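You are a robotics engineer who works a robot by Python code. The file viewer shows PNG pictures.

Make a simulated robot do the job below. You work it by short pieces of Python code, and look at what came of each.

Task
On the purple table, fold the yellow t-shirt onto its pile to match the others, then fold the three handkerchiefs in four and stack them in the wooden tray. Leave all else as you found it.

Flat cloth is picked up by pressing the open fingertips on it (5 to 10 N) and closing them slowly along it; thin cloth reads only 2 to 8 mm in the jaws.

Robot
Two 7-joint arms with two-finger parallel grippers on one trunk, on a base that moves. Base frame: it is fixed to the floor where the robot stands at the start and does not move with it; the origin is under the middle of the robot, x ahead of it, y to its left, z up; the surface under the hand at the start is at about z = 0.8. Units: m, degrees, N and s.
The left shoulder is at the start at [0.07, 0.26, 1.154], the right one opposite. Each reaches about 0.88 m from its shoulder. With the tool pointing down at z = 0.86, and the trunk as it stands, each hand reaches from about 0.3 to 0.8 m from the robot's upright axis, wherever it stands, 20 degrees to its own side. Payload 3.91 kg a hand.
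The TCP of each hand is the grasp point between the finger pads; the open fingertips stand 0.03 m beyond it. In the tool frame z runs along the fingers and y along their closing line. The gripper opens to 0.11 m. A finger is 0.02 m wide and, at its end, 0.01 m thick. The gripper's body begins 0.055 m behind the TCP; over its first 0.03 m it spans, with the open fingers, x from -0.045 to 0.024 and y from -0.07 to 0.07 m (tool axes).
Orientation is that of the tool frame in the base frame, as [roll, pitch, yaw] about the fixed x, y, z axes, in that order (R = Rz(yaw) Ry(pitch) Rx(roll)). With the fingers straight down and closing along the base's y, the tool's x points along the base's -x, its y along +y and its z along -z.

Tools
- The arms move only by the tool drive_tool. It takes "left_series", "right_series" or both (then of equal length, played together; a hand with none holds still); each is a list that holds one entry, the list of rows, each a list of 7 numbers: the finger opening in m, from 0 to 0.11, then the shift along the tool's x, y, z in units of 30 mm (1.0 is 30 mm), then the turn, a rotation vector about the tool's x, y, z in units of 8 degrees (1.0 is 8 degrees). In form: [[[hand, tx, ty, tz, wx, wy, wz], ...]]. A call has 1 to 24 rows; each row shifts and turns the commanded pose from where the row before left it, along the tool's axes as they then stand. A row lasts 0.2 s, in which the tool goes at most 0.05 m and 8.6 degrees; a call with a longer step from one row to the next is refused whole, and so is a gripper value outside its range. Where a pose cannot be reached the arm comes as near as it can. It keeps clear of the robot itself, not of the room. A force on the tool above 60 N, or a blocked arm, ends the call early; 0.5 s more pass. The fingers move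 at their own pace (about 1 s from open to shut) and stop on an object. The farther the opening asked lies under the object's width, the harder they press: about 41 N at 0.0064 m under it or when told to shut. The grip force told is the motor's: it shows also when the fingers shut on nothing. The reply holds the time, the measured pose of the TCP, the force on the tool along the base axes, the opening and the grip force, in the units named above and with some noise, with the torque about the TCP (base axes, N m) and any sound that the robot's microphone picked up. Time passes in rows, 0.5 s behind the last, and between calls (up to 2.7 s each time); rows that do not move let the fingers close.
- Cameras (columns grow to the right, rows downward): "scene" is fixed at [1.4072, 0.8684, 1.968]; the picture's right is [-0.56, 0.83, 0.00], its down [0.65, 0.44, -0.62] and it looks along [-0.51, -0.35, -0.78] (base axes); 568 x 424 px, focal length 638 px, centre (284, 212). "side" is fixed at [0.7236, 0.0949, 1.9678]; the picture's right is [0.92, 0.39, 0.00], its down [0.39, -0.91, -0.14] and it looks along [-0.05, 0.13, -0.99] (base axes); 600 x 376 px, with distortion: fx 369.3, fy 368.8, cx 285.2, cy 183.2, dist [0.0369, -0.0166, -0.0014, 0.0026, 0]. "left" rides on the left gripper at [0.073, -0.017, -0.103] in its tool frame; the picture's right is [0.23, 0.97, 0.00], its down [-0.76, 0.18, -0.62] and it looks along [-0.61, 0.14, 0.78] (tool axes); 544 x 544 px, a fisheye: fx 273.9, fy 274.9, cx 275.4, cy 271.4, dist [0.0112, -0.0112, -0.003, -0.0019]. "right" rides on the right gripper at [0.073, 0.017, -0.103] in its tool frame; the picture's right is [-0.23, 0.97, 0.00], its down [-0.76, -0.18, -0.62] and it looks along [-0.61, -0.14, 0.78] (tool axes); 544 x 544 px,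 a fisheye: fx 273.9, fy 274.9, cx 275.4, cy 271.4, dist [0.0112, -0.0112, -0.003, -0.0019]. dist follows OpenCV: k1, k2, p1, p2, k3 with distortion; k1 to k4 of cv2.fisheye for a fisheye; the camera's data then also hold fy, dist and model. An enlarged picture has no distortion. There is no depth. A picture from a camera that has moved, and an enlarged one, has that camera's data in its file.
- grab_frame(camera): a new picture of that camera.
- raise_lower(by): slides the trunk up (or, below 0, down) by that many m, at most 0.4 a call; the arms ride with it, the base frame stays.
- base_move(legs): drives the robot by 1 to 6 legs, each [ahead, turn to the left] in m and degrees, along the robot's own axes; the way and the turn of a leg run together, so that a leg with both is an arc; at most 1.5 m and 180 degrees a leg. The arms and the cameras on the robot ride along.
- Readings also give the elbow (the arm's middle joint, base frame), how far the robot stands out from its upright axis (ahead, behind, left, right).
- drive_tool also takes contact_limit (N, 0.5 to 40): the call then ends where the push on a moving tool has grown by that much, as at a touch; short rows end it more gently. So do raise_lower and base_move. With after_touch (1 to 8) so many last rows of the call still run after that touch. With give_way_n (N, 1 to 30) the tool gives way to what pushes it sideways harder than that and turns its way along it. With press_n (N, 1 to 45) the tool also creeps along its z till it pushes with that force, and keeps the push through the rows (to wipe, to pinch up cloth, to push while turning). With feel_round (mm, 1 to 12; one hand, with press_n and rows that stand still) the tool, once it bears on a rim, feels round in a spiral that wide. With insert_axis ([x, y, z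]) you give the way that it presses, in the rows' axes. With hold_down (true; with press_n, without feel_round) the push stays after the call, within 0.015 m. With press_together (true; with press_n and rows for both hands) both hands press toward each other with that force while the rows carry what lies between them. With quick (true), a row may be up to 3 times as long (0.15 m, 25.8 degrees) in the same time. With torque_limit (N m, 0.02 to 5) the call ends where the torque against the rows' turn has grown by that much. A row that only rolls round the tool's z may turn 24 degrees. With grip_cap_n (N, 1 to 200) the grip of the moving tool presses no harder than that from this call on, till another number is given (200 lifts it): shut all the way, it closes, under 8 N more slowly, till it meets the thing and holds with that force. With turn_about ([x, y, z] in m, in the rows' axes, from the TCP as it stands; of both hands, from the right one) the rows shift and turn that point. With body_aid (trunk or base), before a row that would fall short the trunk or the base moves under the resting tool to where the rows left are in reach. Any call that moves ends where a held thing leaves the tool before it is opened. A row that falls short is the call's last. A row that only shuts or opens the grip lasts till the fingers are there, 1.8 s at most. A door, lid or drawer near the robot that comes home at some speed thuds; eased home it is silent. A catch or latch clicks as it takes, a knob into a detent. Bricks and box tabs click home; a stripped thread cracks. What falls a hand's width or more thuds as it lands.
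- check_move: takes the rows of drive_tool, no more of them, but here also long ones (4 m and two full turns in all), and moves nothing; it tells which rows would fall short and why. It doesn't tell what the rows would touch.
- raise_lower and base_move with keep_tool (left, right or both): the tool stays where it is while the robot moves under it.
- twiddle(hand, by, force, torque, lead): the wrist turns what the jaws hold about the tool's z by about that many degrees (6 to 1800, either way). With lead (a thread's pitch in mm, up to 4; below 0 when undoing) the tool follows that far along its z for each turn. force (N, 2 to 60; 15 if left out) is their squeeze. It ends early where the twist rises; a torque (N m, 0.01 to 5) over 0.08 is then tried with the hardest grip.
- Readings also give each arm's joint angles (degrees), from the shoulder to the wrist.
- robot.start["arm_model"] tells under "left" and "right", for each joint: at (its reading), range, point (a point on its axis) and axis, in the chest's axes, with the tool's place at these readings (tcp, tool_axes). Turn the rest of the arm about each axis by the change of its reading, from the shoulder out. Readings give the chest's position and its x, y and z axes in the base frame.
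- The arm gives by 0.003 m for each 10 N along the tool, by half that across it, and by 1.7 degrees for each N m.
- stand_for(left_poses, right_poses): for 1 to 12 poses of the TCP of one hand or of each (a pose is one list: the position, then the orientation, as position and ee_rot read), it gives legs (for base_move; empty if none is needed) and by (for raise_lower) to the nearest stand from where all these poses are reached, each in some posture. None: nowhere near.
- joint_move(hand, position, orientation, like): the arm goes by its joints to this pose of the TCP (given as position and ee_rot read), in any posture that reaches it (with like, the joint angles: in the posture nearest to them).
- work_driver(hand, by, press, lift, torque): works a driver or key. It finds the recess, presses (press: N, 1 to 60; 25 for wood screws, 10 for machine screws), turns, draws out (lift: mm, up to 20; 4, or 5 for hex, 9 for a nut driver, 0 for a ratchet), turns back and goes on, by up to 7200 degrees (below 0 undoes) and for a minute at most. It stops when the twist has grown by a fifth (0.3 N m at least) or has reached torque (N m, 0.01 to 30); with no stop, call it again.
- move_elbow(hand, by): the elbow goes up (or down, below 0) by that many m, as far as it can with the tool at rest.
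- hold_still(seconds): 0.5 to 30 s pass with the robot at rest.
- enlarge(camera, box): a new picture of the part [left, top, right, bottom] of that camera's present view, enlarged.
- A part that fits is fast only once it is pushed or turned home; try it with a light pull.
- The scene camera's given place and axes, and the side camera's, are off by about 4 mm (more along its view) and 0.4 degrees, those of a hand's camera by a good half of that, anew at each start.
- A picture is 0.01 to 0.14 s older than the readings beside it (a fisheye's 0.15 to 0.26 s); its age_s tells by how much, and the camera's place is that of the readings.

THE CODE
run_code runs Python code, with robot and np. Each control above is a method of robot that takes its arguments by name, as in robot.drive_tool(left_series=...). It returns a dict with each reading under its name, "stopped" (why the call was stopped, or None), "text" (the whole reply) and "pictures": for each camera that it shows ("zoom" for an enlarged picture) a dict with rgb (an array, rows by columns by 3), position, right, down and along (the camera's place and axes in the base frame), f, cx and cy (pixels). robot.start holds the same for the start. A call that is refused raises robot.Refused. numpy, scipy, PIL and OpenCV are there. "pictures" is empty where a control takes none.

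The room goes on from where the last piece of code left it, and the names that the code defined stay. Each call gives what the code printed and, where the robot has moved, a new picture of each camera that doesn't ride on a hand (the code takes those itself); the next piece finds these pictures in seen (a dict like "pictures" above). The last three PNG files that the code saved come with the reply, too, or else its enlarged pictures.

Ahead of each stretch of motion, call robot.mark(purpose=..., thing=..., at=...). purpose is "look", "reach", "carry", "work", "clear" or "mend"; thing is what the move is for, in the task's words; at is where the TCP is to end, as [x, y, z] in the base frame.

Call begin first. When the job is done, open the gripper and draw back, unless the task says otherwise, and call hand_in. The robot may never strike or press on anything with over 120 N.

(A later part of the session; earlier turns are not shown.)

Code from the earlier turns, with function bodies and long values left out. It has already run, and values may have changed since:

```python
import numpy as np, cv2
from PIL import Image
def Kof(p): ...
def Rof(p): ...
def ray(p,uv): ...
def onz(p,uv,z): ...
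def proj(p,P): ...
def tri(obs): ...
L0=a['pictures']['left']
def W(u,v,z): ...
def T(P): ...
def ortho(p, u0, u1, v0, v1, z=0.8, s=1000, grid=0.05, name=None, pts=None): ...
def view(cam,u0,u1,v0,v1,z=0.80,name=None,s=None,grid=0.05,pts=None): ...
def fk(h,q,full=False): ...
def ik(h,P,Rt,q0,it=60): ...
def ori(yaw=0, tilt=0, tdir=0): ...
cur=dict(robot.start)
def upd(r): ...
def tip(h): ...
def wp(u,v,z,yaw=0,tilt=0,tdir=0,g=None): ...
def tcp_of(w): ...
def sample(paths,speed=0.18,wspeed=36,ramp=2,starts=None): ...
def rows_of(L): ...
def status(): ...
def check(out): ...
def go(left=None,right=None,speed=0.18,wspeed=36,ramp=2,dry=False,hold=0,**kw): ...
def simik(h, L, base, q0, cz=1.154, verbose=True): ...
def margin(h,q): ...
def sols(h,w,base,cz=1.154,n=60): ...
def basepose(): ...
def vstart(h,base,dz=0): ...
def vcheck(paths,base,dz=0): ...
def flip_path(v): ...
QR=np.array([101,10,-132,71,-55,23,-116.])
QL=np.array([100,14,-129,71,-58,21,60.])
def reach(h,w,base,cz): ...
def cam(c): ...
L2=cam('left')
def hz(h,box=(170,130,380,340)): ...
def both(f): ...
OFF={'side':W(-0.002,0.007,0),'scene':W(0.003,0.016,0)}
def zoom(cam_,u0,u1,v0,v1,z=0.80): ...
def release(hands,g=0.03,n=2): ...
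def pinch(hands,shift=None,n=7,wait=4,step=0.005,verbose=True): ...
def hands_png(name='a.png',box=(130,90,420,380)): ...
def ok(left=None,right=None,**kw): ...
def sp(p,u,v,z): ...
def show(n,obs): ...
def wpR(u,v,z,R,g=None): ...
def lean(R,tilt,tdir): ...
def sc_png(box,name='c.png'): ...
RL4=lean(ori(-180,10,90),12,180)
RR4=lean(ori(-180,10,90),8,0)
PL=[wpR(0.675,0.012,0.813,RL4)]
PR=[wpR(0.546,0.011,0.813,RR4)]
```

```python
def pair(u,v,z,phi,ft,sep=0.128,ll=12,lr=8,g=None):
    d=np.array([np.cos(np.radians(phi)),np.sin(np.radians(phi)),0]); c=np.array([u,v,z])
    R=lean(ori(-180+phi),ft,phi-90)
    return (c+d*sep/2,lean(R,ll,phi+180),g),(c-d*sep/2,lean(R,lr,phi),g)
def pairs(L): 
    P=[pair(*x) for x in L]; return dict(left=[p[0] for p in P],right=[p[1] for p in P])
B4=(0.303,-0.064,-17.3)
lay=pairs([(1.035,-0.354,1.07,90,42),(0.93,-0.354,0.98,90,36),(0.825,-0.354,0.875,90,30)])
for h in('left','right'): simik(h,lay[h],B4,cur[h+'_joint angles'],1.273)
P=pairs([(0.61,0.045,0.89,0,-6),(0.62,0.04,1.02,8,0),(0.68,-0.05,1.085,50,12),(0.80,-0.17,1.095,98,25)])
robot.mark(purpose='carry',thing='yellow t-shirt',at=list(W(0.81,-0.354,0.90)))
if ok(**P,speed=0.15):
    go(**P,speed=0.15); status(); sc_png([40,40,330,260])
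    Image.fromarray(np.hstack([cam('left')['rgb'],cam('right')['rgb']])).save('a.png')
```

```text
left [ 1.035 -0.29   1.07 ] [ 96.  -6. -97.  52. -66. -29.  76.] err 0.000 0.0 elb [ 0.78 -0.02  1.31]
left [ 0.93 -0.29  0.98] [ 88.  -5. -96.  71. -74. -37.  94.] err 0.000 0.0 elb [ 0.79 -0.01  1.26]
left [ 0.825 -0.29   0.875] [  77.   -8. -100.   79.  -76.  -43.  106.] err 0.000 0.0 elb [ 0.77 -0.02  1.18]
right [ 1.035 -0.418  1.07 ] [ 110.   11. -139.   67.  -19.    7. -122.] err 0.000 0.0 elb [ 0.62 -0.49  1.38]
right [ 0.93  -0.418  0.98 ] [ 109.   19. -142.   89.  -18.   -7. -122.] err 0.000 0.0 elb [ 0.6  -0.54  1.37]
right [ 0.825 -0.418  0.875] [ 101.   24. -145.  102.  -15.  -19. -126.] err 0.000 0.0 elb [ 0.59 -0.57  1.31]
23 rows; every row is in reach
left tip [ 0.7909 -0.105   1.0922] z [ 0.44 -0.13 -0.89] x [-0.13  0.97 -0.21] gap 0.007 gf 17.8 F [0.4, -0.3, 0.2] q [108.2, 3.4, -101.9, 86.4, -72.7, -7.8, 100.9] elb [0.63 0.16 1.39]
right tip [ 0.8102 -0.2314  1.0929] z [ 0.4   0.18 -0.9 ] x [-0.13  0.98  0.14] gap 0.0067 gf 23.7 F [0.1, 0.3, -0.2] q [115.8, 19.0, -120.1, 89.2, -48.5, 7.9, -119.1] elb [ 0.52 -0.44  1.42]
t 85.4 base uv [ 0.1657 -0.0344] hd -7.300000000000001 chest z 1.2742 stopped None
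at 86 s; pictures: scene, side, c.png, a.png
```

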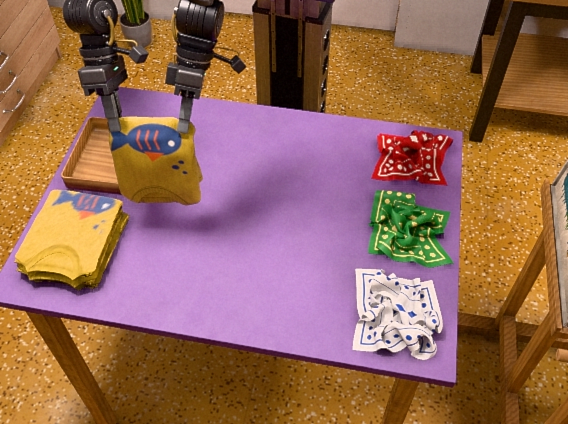

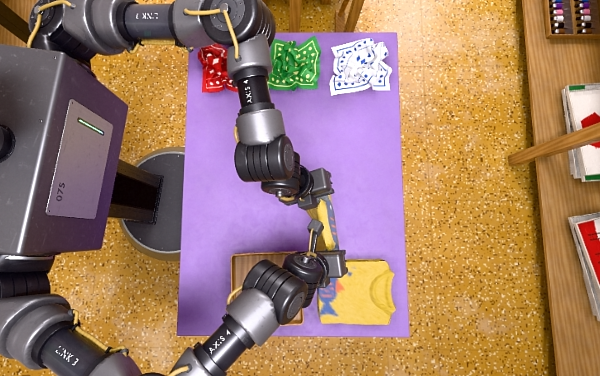

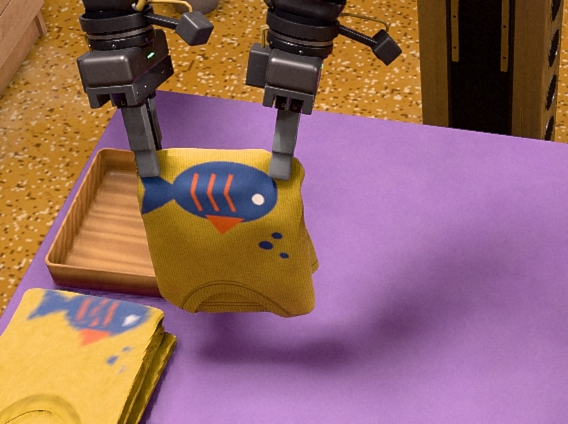

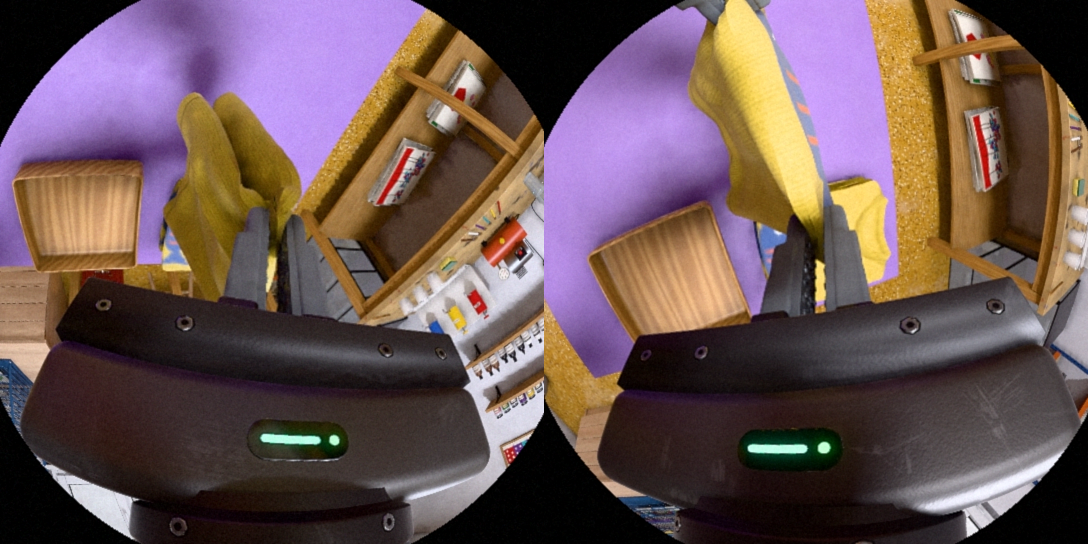

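```python
r=upd(robot.base_move(legs=[[0.14,-10]])); status()
zl=hz('left',(120,40,380,300)); zr=hz('right',(110,0,370,260))
Image.fromarray(np.hstack([zl['rgb'],zr['rgb']])).save('a.png')
pc=robot.enlarge(camera='scene',box=[0,140,190,300])['pictures']['zoom']; pc['position']=np.array(pc['position'])+OFF['scene']
Image.fromarray(pc['rgb']).resize((1136,848),Image.LANCZOS).save('c.png')
ps=view('side',0.76,1.08,-0.52,-0.16,z=0.853,name='b.png',s=2500,grid=0.02)
```

```text
left tip [ 0.9071 -0.2446  1.0917] z [ 0.41 -0.21 -0.89] x [ 0.04  0.98 -0.21] gap 0.007 gf 17.7 F [0.3, -0.5, 0.1] q [108.2, 3.4, -101.9, 86.3, -72.7, -7.8, 100.9] elb [0.79 0.05 1.39]
right tip [ 0.9037 -0.3723  1.092 ] z [ 0.42  0.11 -0.9 ] x [0.04 0.99 0.14] gap 0.0067 gf 23.7 F [0.3, 0.4, -0.3] q [115.8, 19.1, -120.1, 89.2, -48.6, 7.9, -119.2] elb [ 0.58 -0.53  1.42]
t 87.8 base uv [ 0.301 -0.062] hd -17.4 chest z 1.2742 stopped None
at 89 s; pictures: scene, side, a.png, c.png, b.png
```

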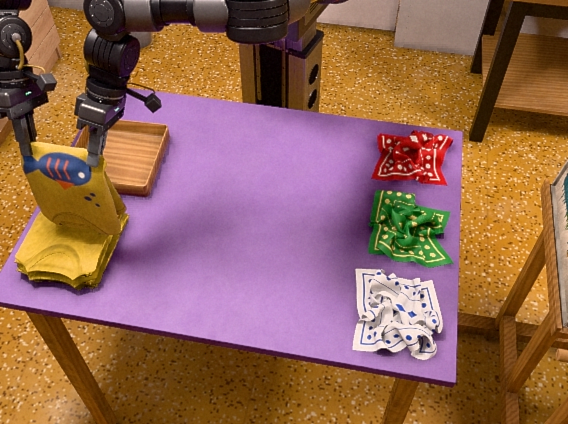

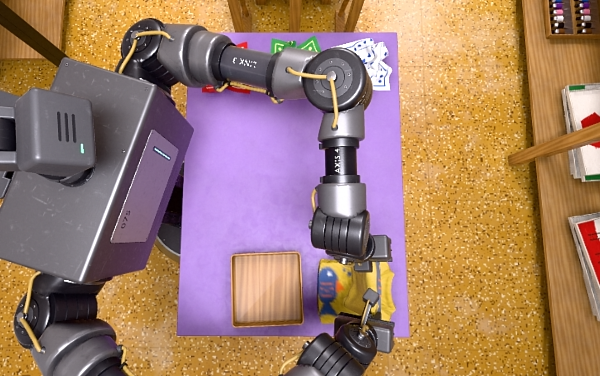

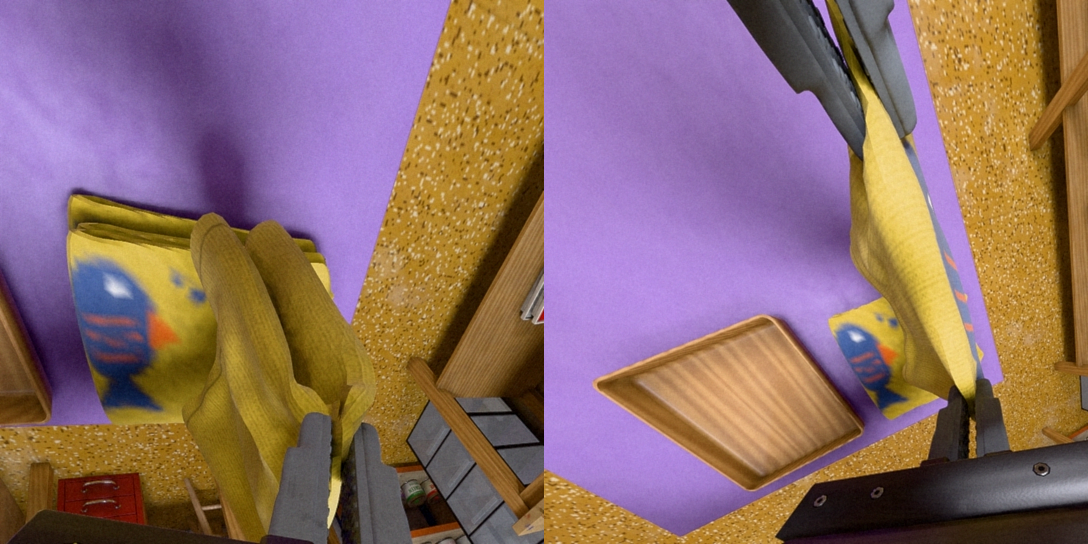

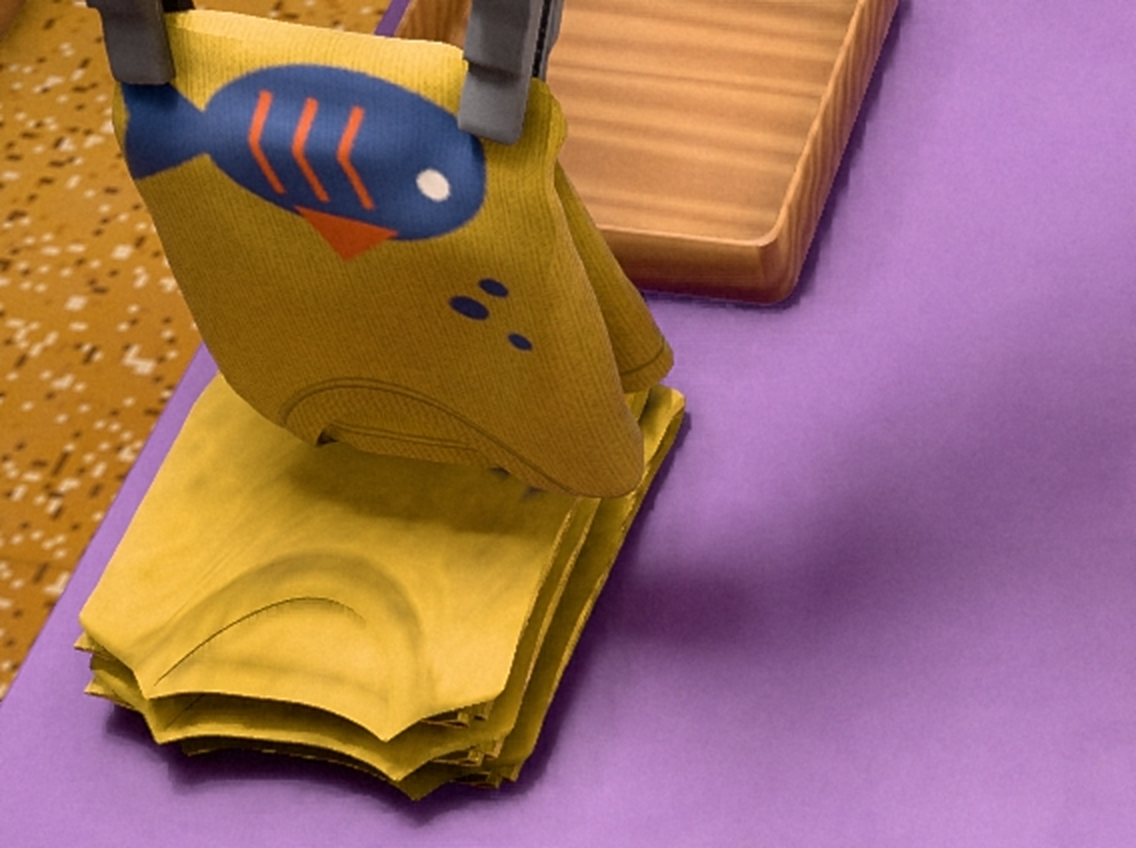

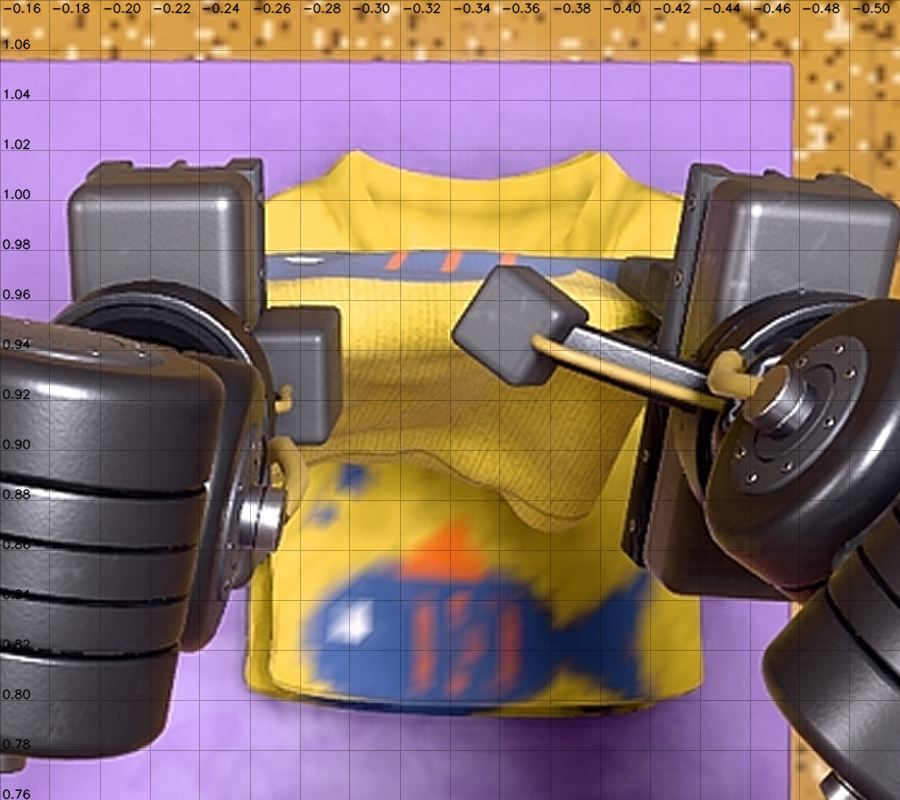

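```python
robot.mark(purpose='carry',thing='yellow t-shirt',at=list(W(0.80,-0.356,0.90)))
V4=-0.3565
P1=pairs([(1.0,V4+0.012,1.092,90,38),(1.062,V4,1.08,90,44)])
P2=pairs([(1.022,V4,1.035,90,42),(0.93,V4,0.948,90,39),(0.862,V4,0.892,90,36),(0.822,V4,0.878,90,35)])
if ok(P1['left']+P2['left'],P1['right']+P2['right'],speed=0.12):
    go(**P1,speed=0.12); go(**P2,speed=0.09); status()
    sc_png([0,150,170,300]); hands_png(box=(110,0,440,330))
    ps=view('side',0.76,1.08,-0.52,-0.2,z=0.868,name='b.png',s=2500,grid=0.02)
```

```text
23 rows; every row is in reach
left tip [ 0.8238 -0.2925  0.8769] z [ 0.58 -0.17 -0.79] x [ 0.    0.98 -0.21] gap 0.0073 gf 18.1 F [1.9, 0.7, 2.7] q [84.5, -14.3, -115.4, 80.6, -70.6, -38.5, 118.5] elb [ 0.75 -0.06  1.23]
right tip [ 0.823  -0.4192  0.8778] z [ 0.58  0.11 -0.81] x [0.01 0.99 0.13] gap 0.007 gf 23.1 F [0.7, 0.5, 0.6] q [88.5, 36.0, -122.8, 104.3, -25.2, -29.3, -139.6] elb [ 0.54 -0.62  1.25]
t 95.5 base uv [ 0.3009 -0.062 ] hd -17.4 chest z 1.2739 stopped None
at 95 s; pictures: scene, side, c.png, a.png, b.png
```

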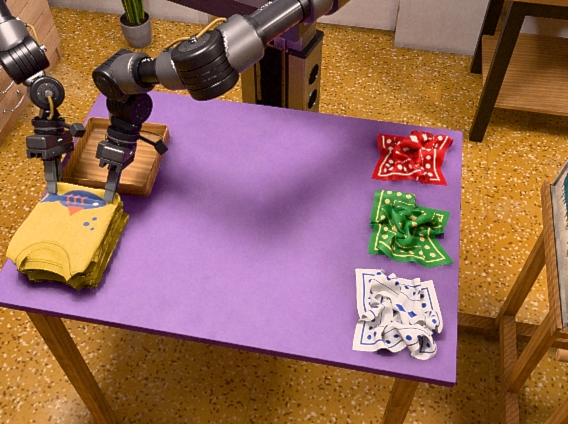

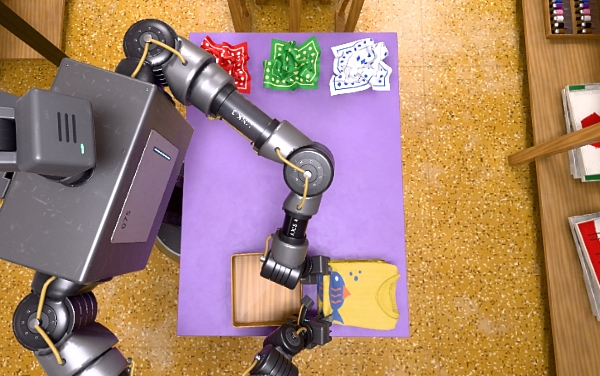

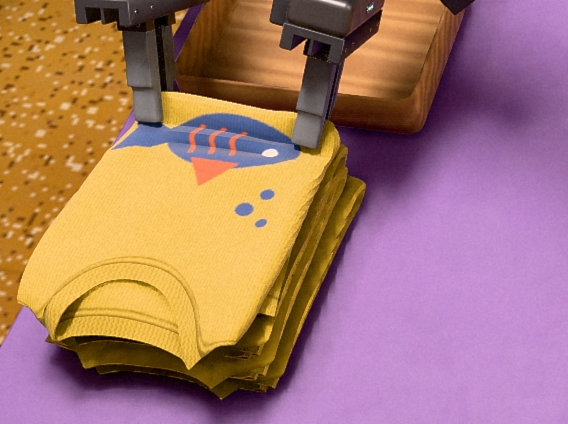

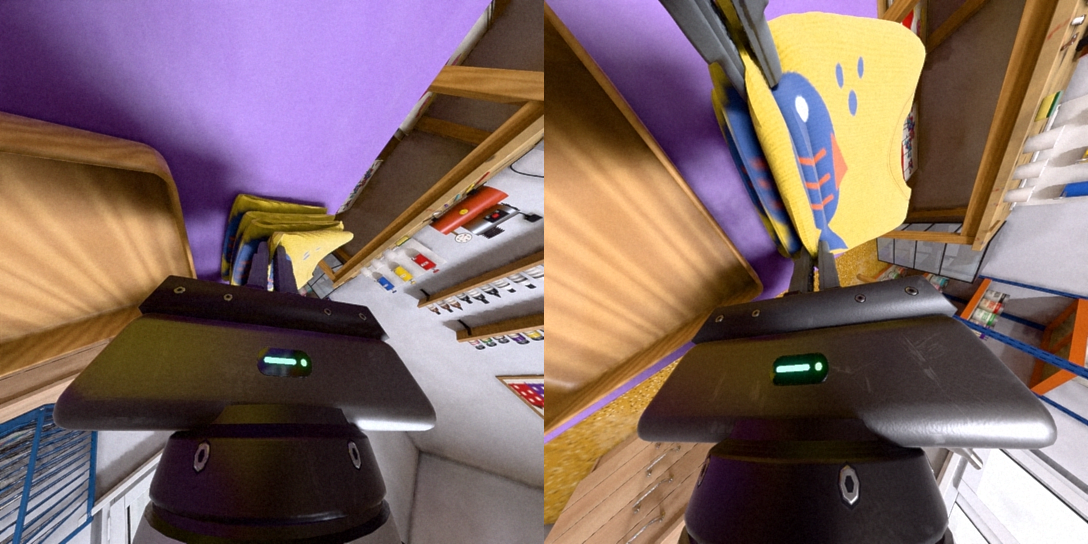

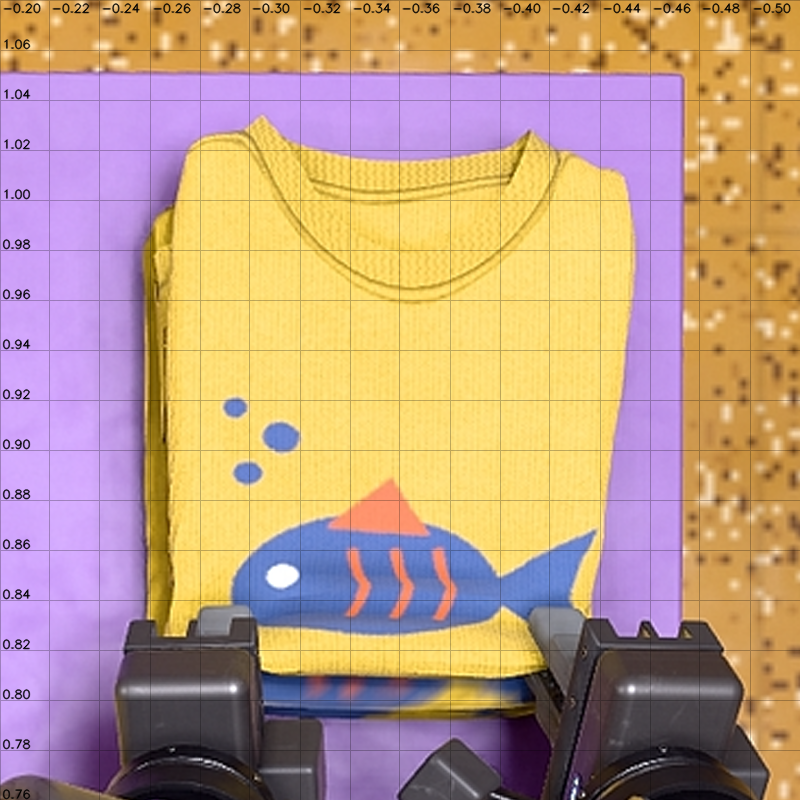

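```python
go(**pairs([(0.813,V4+0.003,0.883,90,35)]),speed=0.06,ramp=0); status()
robot.mark(purpose='clear',thing='yellow t-shirt',at=list(W(0.72,-0.3,1.0)))
release(['left','right'],0.032,1)
P=pairs([(0.785,V4+0.003,0.92,90,33,0.14),(0.745,V4+0.02,0.99,90,20,0.19)])
if ok(**P):
    go(**P,speed=0.15); status()
    sc_png([0,150,170,300])
    ps=view('side',0.76,1.08,-0.52,-0.2,z=0.875,name='b.png',s=2500,grid=0.02)
    hands_png(box=(150,0,480,330))
```

```text
left tip [ 0.8128 -0.2896  0.8829] z [ 0.57 -0.18 -0.8 ] x [ 0.    0.98 -0.21] gap 0.007 gf 17.1 F [1.1, -0.8, 0.6] q [85.0, -14.0, -114.2, 83.4, -72.8, -38.5, 121.1] elb [ 0.75 -0.06  1.23]
right tip [ 0.8121 -0.418   0.8818] z [ 0.57  0.12 -0.82] x [-0.    0.99  0.14] gap 0.0067 gf 23.8 F [0.6, 0.3, 0.3] q [89.3, 37.0, -122.8, 106.3, -26.5, -28.9, -138.7] elb [ 0.53 -0.62  1.25]
t 96.3 base uv [ 0.3008 -0.062 ] hd -17.4 chest z 1.2738 stopped None
6 rows; every row is in reach
left tip [ 0.745  -0.2411  0.9906] z [ 0.34 -0.19 -0.92] x [-0.    0.98 -0.21] gap 0.0319 gf 0.1 F [0.3, 0.2, 0.8] q [106.6, -7.4, -110.9, 110.0, -68.6, -14.5, 136.0] elb [ 0.77 -0.02  1.37]
right tip [ 0.7453 -0.4314  0.9897] z [ 0.34  0.14 -0.93] x [-0.    0.99  0.14] gap 0.0319 gf 0.0 F [0.0, 0.3, 0.0] q [109.0, 40.7, -121.7, 117.8, -48.9, -8.3, -122.7] elb [ 0.5  -0.64  1.36]
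t 98.9 base uv [ 0.3008 -0.062 ] hd -17.4 chest z 1.2741 stopped None
at 99 s; pictures: scene, side, c.png, b.png, a.png
```

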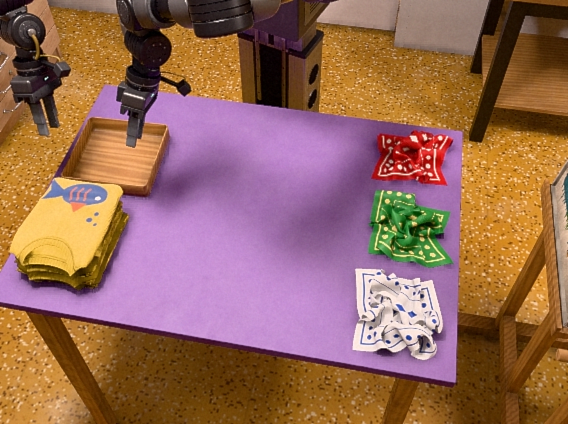

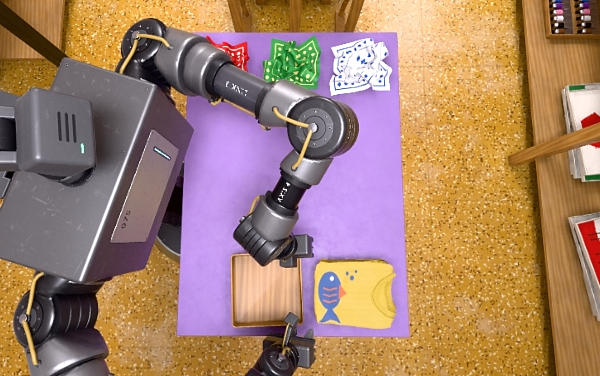

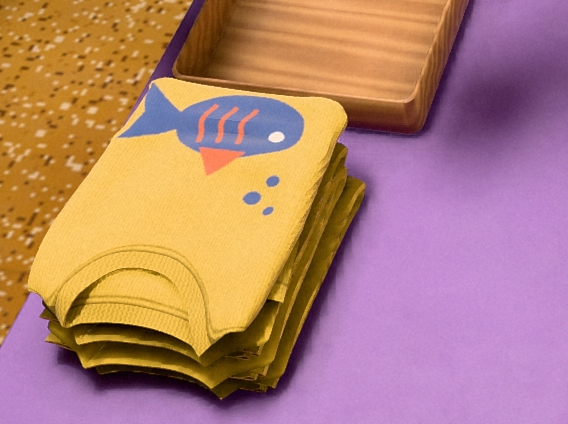

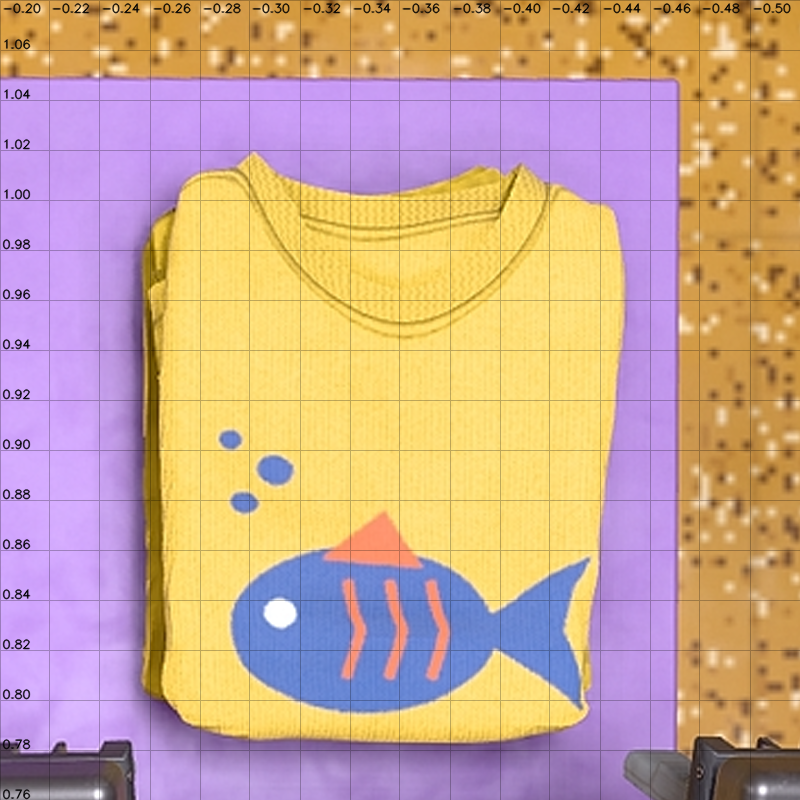

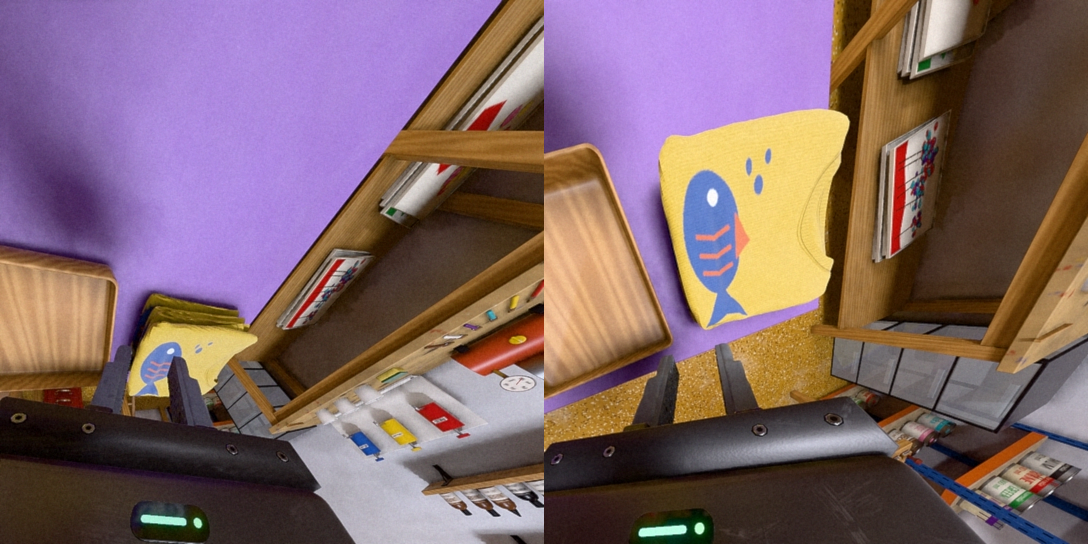

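```python
ims=[]
for (u0,u1) in((0.38,0.62),(0.60,0.84),(0.83,1.07)):
    ims.append(ortho(zoom('scene',u0,u1,0.25,0.50),u0,u1,0.25,0.50,0.803,2400,0.02))
Image.fromarray(np.hstack(ims)).save('a.png')
ims=[]
for (u0,u1) in((0.38,0.62),(0.60,0.84),(0.83,1.07)):
    ims.append(ortho(zoom('side',u0,u1,0.25,0.50),u0,u1,0.25,0.50,0.803,2400,0.02))
Image.fromarray(np.hstack(ims)).save('b.png')
Image.fromarray(np.hstack([ortho(L0,0.38,0.62,0.25,0.50,0.803,2400,0.02),ortho(L2,0.60,0.84,0.25,0.50,0.803,2400,0.02),ortho(L2,0.38,0.62,0.25,0.50,0.803,2400,0.02)])).save('c.png')
```

```text
at 99 s; pictures: a.png, b.png, c.png
```

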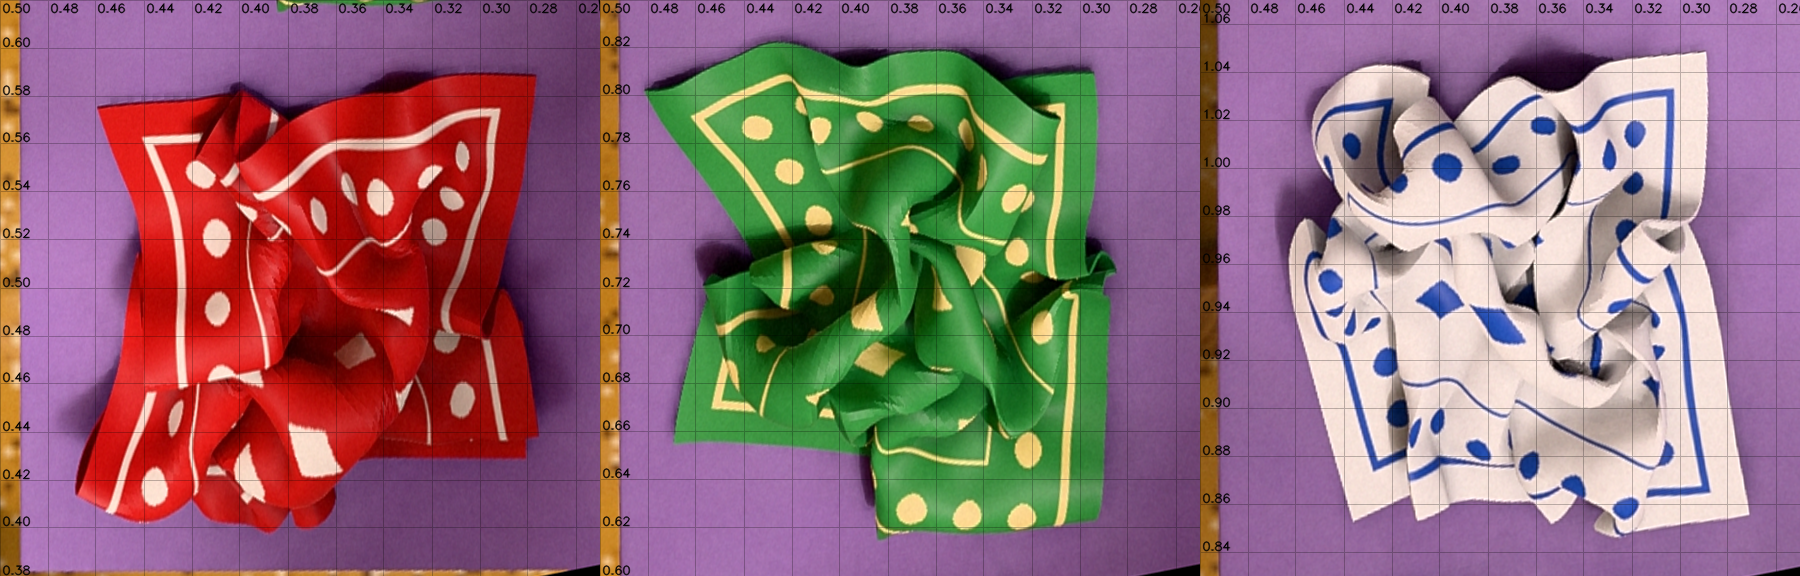

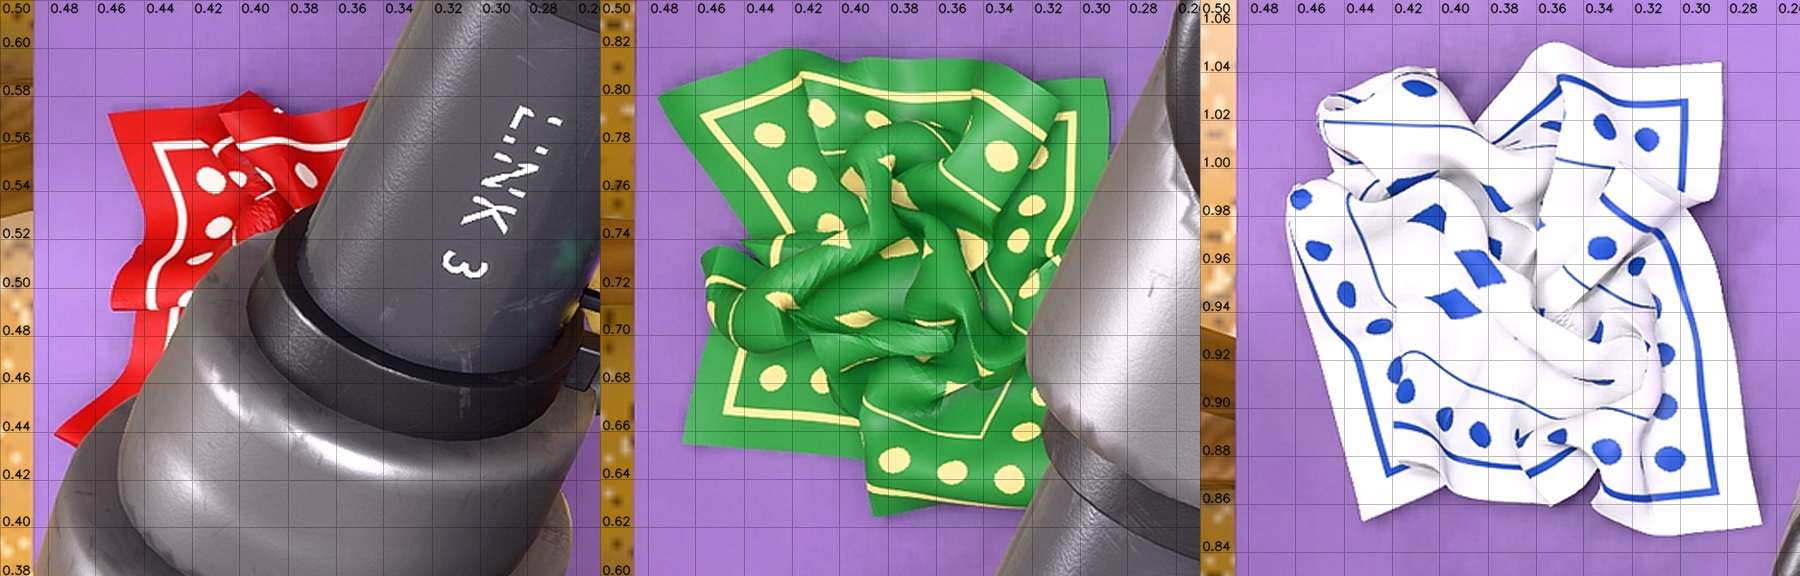

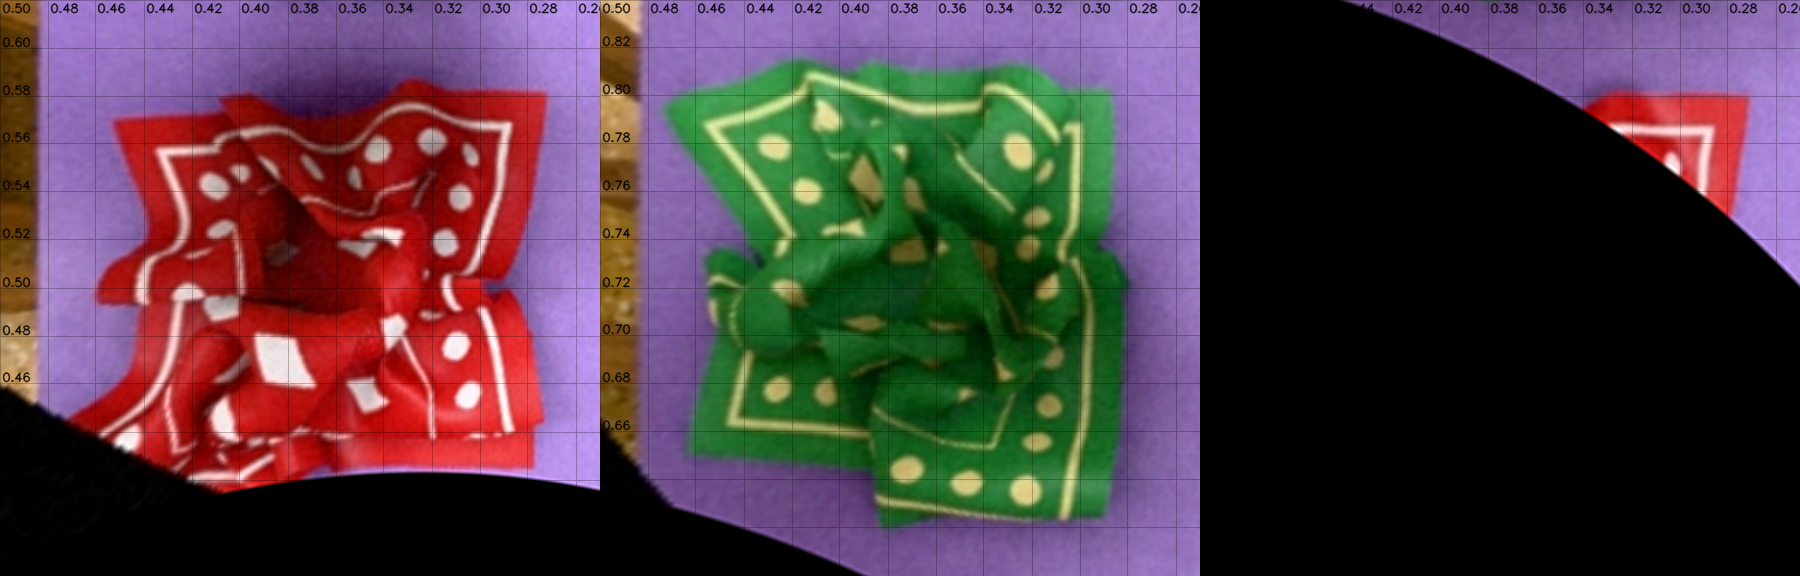

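```python
def corner(u,v,inb,yaw,tilt=0,g=0.026,cover=0.008,z=0.807,dz=0):
    # inb: bearing from the corner tip inward; lean toward the tool's +x (tilt>0) keeps both tips level
    d=np.array([np.cos(np.radians(inb)),np.sin(np.radians(inb)),0]); R=ori(yaw,tilt,180+yaw)
    return (np.array([u,v,z])+d*(cover+g/2)-R[:,2]*dz,R,g)
BH=(0.30,0.02)
tests={'red':(45,corner(0.573,0.455,233,-37,-15),corner(0.585,0.279,138,-132,15)),
 'green':(40,corner(0.80,0.475,255,-15,-20),corner(0.806,0.291,135,-135,15)),
 'white':(30,corner(0.854,0.433,-40,-130,20),corner(0.852,0.268,53,-217,10))}
for n,(hd,l,r_) in tests.items():
    print(n); simik('left',[l],(*BH,hd),QL,1.274); simik('right',[r_],(*BH,hd),QR,1.274)
print('Z lay')
for h,s,yw,tl in(('left',1,-45,-15),('right',-1,-135,15)):
    simik(h,[(np.array([u,BH[1]+s*0.11,z]),ori(yw,tl,180+yw),0) for u,z in((0.89,1.05),(0.70,0.90),(0.83,0.812))],(*BH,0),QL if h=='left' else QR,1.274)
print('c')
simik('left',[wp(0.73,BH[1],0.805,0,10,0),wp(0.73,-0.29,0.96,-90,15,-30)][:1],(*BH,0),QL+[0,0,0,0,0,0,90],1.274); simik('right',[wp(0.835,BH[1],0.805,-180,8,180)],(*BH,0),QR,1.274)
print('tray')
simik('left',[wpR(u,-0.295,z,lean(ori(-90,15,0),10,-90)) for u,z in((0.73,0.95),(0.60,0.82))],(*BH,-42),QL+[0,0,0,0,0,0,60],1.274)
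simik('right',[wpR(u,-0.40,z,lean(ori(-270,15,0),8,90)) for u,z in((0.73,0.95),(0.60,0.82))],(*BH,-42),QR+[0,0,0,0,0,0,130],1.274)
```

```text
red
left [0.5604 0.4382 0.807 ] [  84.   23. -121.  100.  -43.   -9.   81.] err 0.000 0.0 elb [0.33 0.59 1.22]
right [0.5694 0.2931 0.807 ] [  78.   -8. -117.  106.  -75.  -32.   23.] err 0.000 0.0 elb [0.73 0.2  1.18]
green
left [0.7946 0.4547 0.807 ] [  79.    1. -115.   51.  -43.    6.   92.] err 0.000 0.0 elb [0.48 0.48 1.19]
right [0.7912 0.3058 0.807 ] [  80.   12. -113.   86.  -59.  -22.  -22.] err 0.000 0.0 elb [0.83 0.07 1.2 ]
white
left [0.8701 0.4195 0.807 ] [  82.  -16. -145.   38.  -46.   13.    1.] err 0.000 0.0 elb [0.6  0.35 1.2 ]
right [0.8646 0.2848 0.807 ] [  74.  -20. -112.   15.  -74.    2.   16.] err 0.000 0.0 elb [0.7  0.13 1.17]
Z lay
left [0.89 0.13 1.05] [ 107.   21. -107.   95.  -65.    8.  121.] err 0.000 0.0 elb [0.72 0.39 1.37]
left [0.7  0.13 0.9 ] [  91.   21. -114.  130.  -63.  -27.  149.] err 0.000 0.0 elb [0.73 0.39 1.27]
left [0.83  0.13  0.812] [  81.   21. -113.   95.  -50.  -18.  115.] err 0.000 0.0 elb [0.73 0.39 1.2 ]
right [ 0.89 -0.09  1.05] [ 109.   20. -110.   95.  -62.    9.  -58.] err 0.000 0.0 elb [ 0.72 -0.34  1.38]
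right [ 0.7  -0.09  0.9 ] [  93.   20. -117.  130.  -60.  -27.  -31.] err 0.000 0.0 elb [ 0.74 -0.34  1.28]
right [ 0.83  -0.09   0.812] [  83.   20. -116.   95.  -48.  -17.  -64.] err 0.000 0.0 elb [ 0.73 -0.34  1.21]
c
left [0.73  0.02  0.805] [ 61.   6. -90.  87. -75. -36. 160.] err 0.045 7.7 elb [0.7  0.29 1.09]
right [0.835 0.02  0.805] [  78.  -11. -113.   47.  -71.   12.  -29.] err 0.000 0.0 elb [ 0.73 -0.14  1.19]
tray
left [ 0.73  -0.295  0.95 ] [ 105.    0. -122.  103.  -62.   -9.  144.] err 0.000 0.0 elb [ 0.78 -0.1   1.36]
left [ 0.6   -0.295  0.82 ] [  88.  -18. -127.   96.  -63.  -20.  158.] err 0.000 0.0 elb [ 0.69 -0.17  1.25]
right [ 0.73 -0.4   0.95] [  99.    9. -117.   81.  -49.   11.   36.] err 0.000 0.0 elb [ 0.44 -0.49  1.32]
right [ 0.6  -0.4   0.82] [  87.   22. -123.  100.  -39.  -10.   32.] err 0.000 0.0 elb [ 0.36 -0.55  1.24]
at 99 s; pictures: none, as the robot has not moved
```

```python
robot.mark(purpose='reach',thing='red handkerchief',at=list(W(0.565,0.365,0.835)))
r=upd(robot.base_move(legs=[[-0.11,62],[0.143,-3]])); status()
cl=lambda dz,**k:corner(0.573,0.455,233,-37,-15,dz=dz,**k); cr=lambda dz,**k:corner(0.585,0.279,138,-132,15,dz=dz,**k)
PL=[cl(0.07)]; PR=[cr(0.07)]
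if ok(PL,PR):
    go(left=PL,right=PR); status()
    La=cam('left');Ra=cam('right')
    Image.fromarray(np.hstack([ortho(La,0.50,0.63,0.38,0.51,0.802,4500,0.01,pts=[(0.573,0.455)]),ortho(Ra,0.51,0.64,0.23,0.36,0.802,4500,0.01,pts=[(0.585,0.279)])])).save('a.png')
    Image.fromarray(np.hstack([La['rgb'],Ra['rgb']])).save('b.png')
```

```text
left tip [0.6805 0.3066 0.9898] z [ 0.33  0.2  -0.92] x [-0.85  0.49 -0.2 ] gap 0.0319 gf 0.0 F [-0.1, 0.5, 0.4] q [106.5, -7.3, -110.8, 109.9, -68.6, -14.4, 135.8] elb [0.49 0.44 1.37]
right tip [0.8452 0.212  0.9887] z [ 0.05  0.36 -0.93] x [-0.86  0.49  0.14] gap 0.0319 gf 0.1 F [0.1, 0.4, -0.3] q [108.9, 40.7, -121.6, 117.8, -49.0, -8.4, -122.7] elb [ 0.9  -0.1   1.36]
t 103.4 base uv [0.3079 0.0079] hd 43.0 chest z 1.2741 stopped None
16 rows; every row is in reach
left tip [0.5444 0.4485 0.8755] z [ 0.21 -0.16 -0.97] x [-0.77  0.58 -0.26] gap 0.026 gf 0.0 F [0.3, 0.1, 0.0] q [92.7, 31.0, -120.3, 111.0, -46.8, -7.1, 85.8] elb [0.31 0.61 1.27]
right tip [0.5555 0.2791 0.8749] z [ 0.18  0.19 -0.97] x [0.65 0.72 0.26] gap 0.0258 gf 0.0 F [0.2, 0.3, -0.1] q [92.3, -15.4, -118.3, 114.8, -71.1, -22.0, 34.3] elb [0.71 0.2  1.27]
t 107.1 base uv [0.3079 0.0079] hd 43.0 chest z 1.2745 stopped None
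at 107 s; pictures: scene, side, a.png, b.png
```

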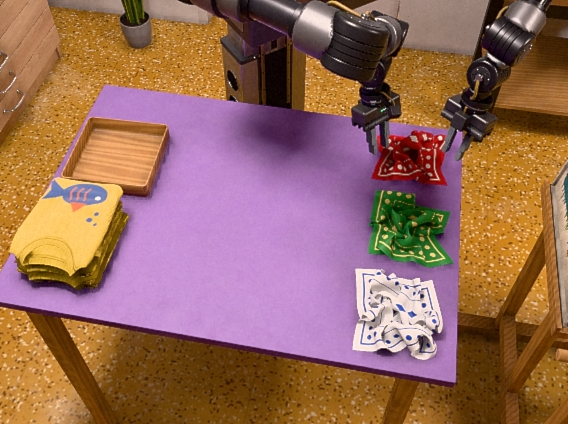

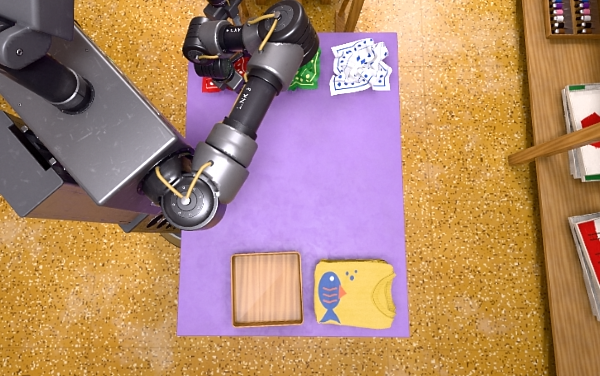

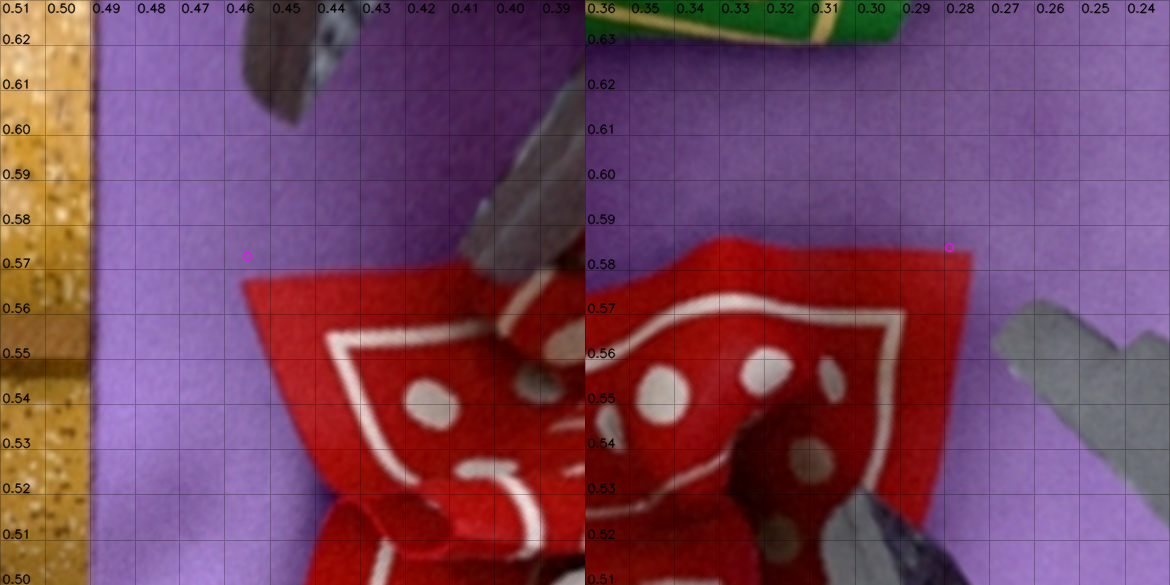

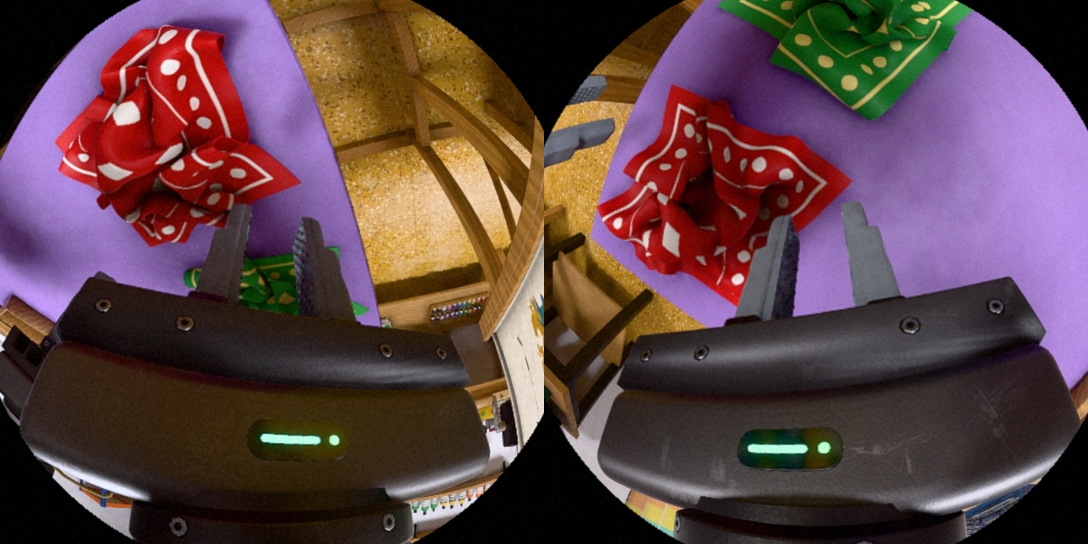

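```python
def bear(b,l=1.0): return np.array([np.cos(np.radians(b)),np.sin(np.radians(b)),0])*l
PL=[corner(0.568,0.456,236,-34,-15,z=0.8065,cover=0.009)]; PR=[corner(0.584,0.2745,133,-137,15,z=0.8065,cover=0.009)]
if ok(PL,PR):
    go(left=PL,right=PR,speed=0.1); status()
    pinch(['left','right'],shift={'left':bear(236,0.006),'right':bear(133,0.006)},n=7,step=0.004)
    hands_png(box=(180,110,380,310))
```

```text
4 rows; every row is in reach
left tip [0.5557 0.4378 0.8063] z [ 0.21 -0.15 -0.97] x [-0.8   0.54 -0.26] gap 0.026 gf 0.2 F [0.4, 0.5, 0.5] q [83.5, 27.2, -120.8, 103.0, -42.7, -11.5, 83.4] elb [0.33 0.59 1.22]
right tip [0.5697 0.2908 0.8065] z [ 0.19  0.18 -0.97] x [0.7  0.66 0.26] gap 0.0258 gf 0.1 F [0.1, 0.1, 0.0] q [81.5, -13.2, -121.7, 103.2, -69.6, -28.3, 27.4] elb [0.72 0.19 1.2 ]
t 108.8 base uv [0.3079 0.0079] hd 43.0 chest z 1.2743 stopped None
left tip [0.5547 0.4321 0.803 ] z [ 0.22 -0.14 -0.97] x [-0.8   0.54 -0.26] gap 0.0017 gf 1.9 F [0.7, 1.8, 7.4] q [82.7, 26.9, -120.6, 103.6, -42.8, -13.2, 84.0] elb [0.33 0.59 1.21]
right tip [0.5663 0.2952 0.8045] z [ 0.19  0.18 -0.96] x [0.71 0.66 0.27] gap 0.0022 gf 5.7 F [1.4, -0.8, 6.3] q [81.0, -13.9, -121.6, 101.8, -69.6, -28.3, 27.0] elb [0.71 0.19 1.2 ]
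t 112.6 base uv [0.3079 0.0079] hd 43.0 chest z 1.2742 stopped None
at 113 s; pictures: scene, side, a.png
```

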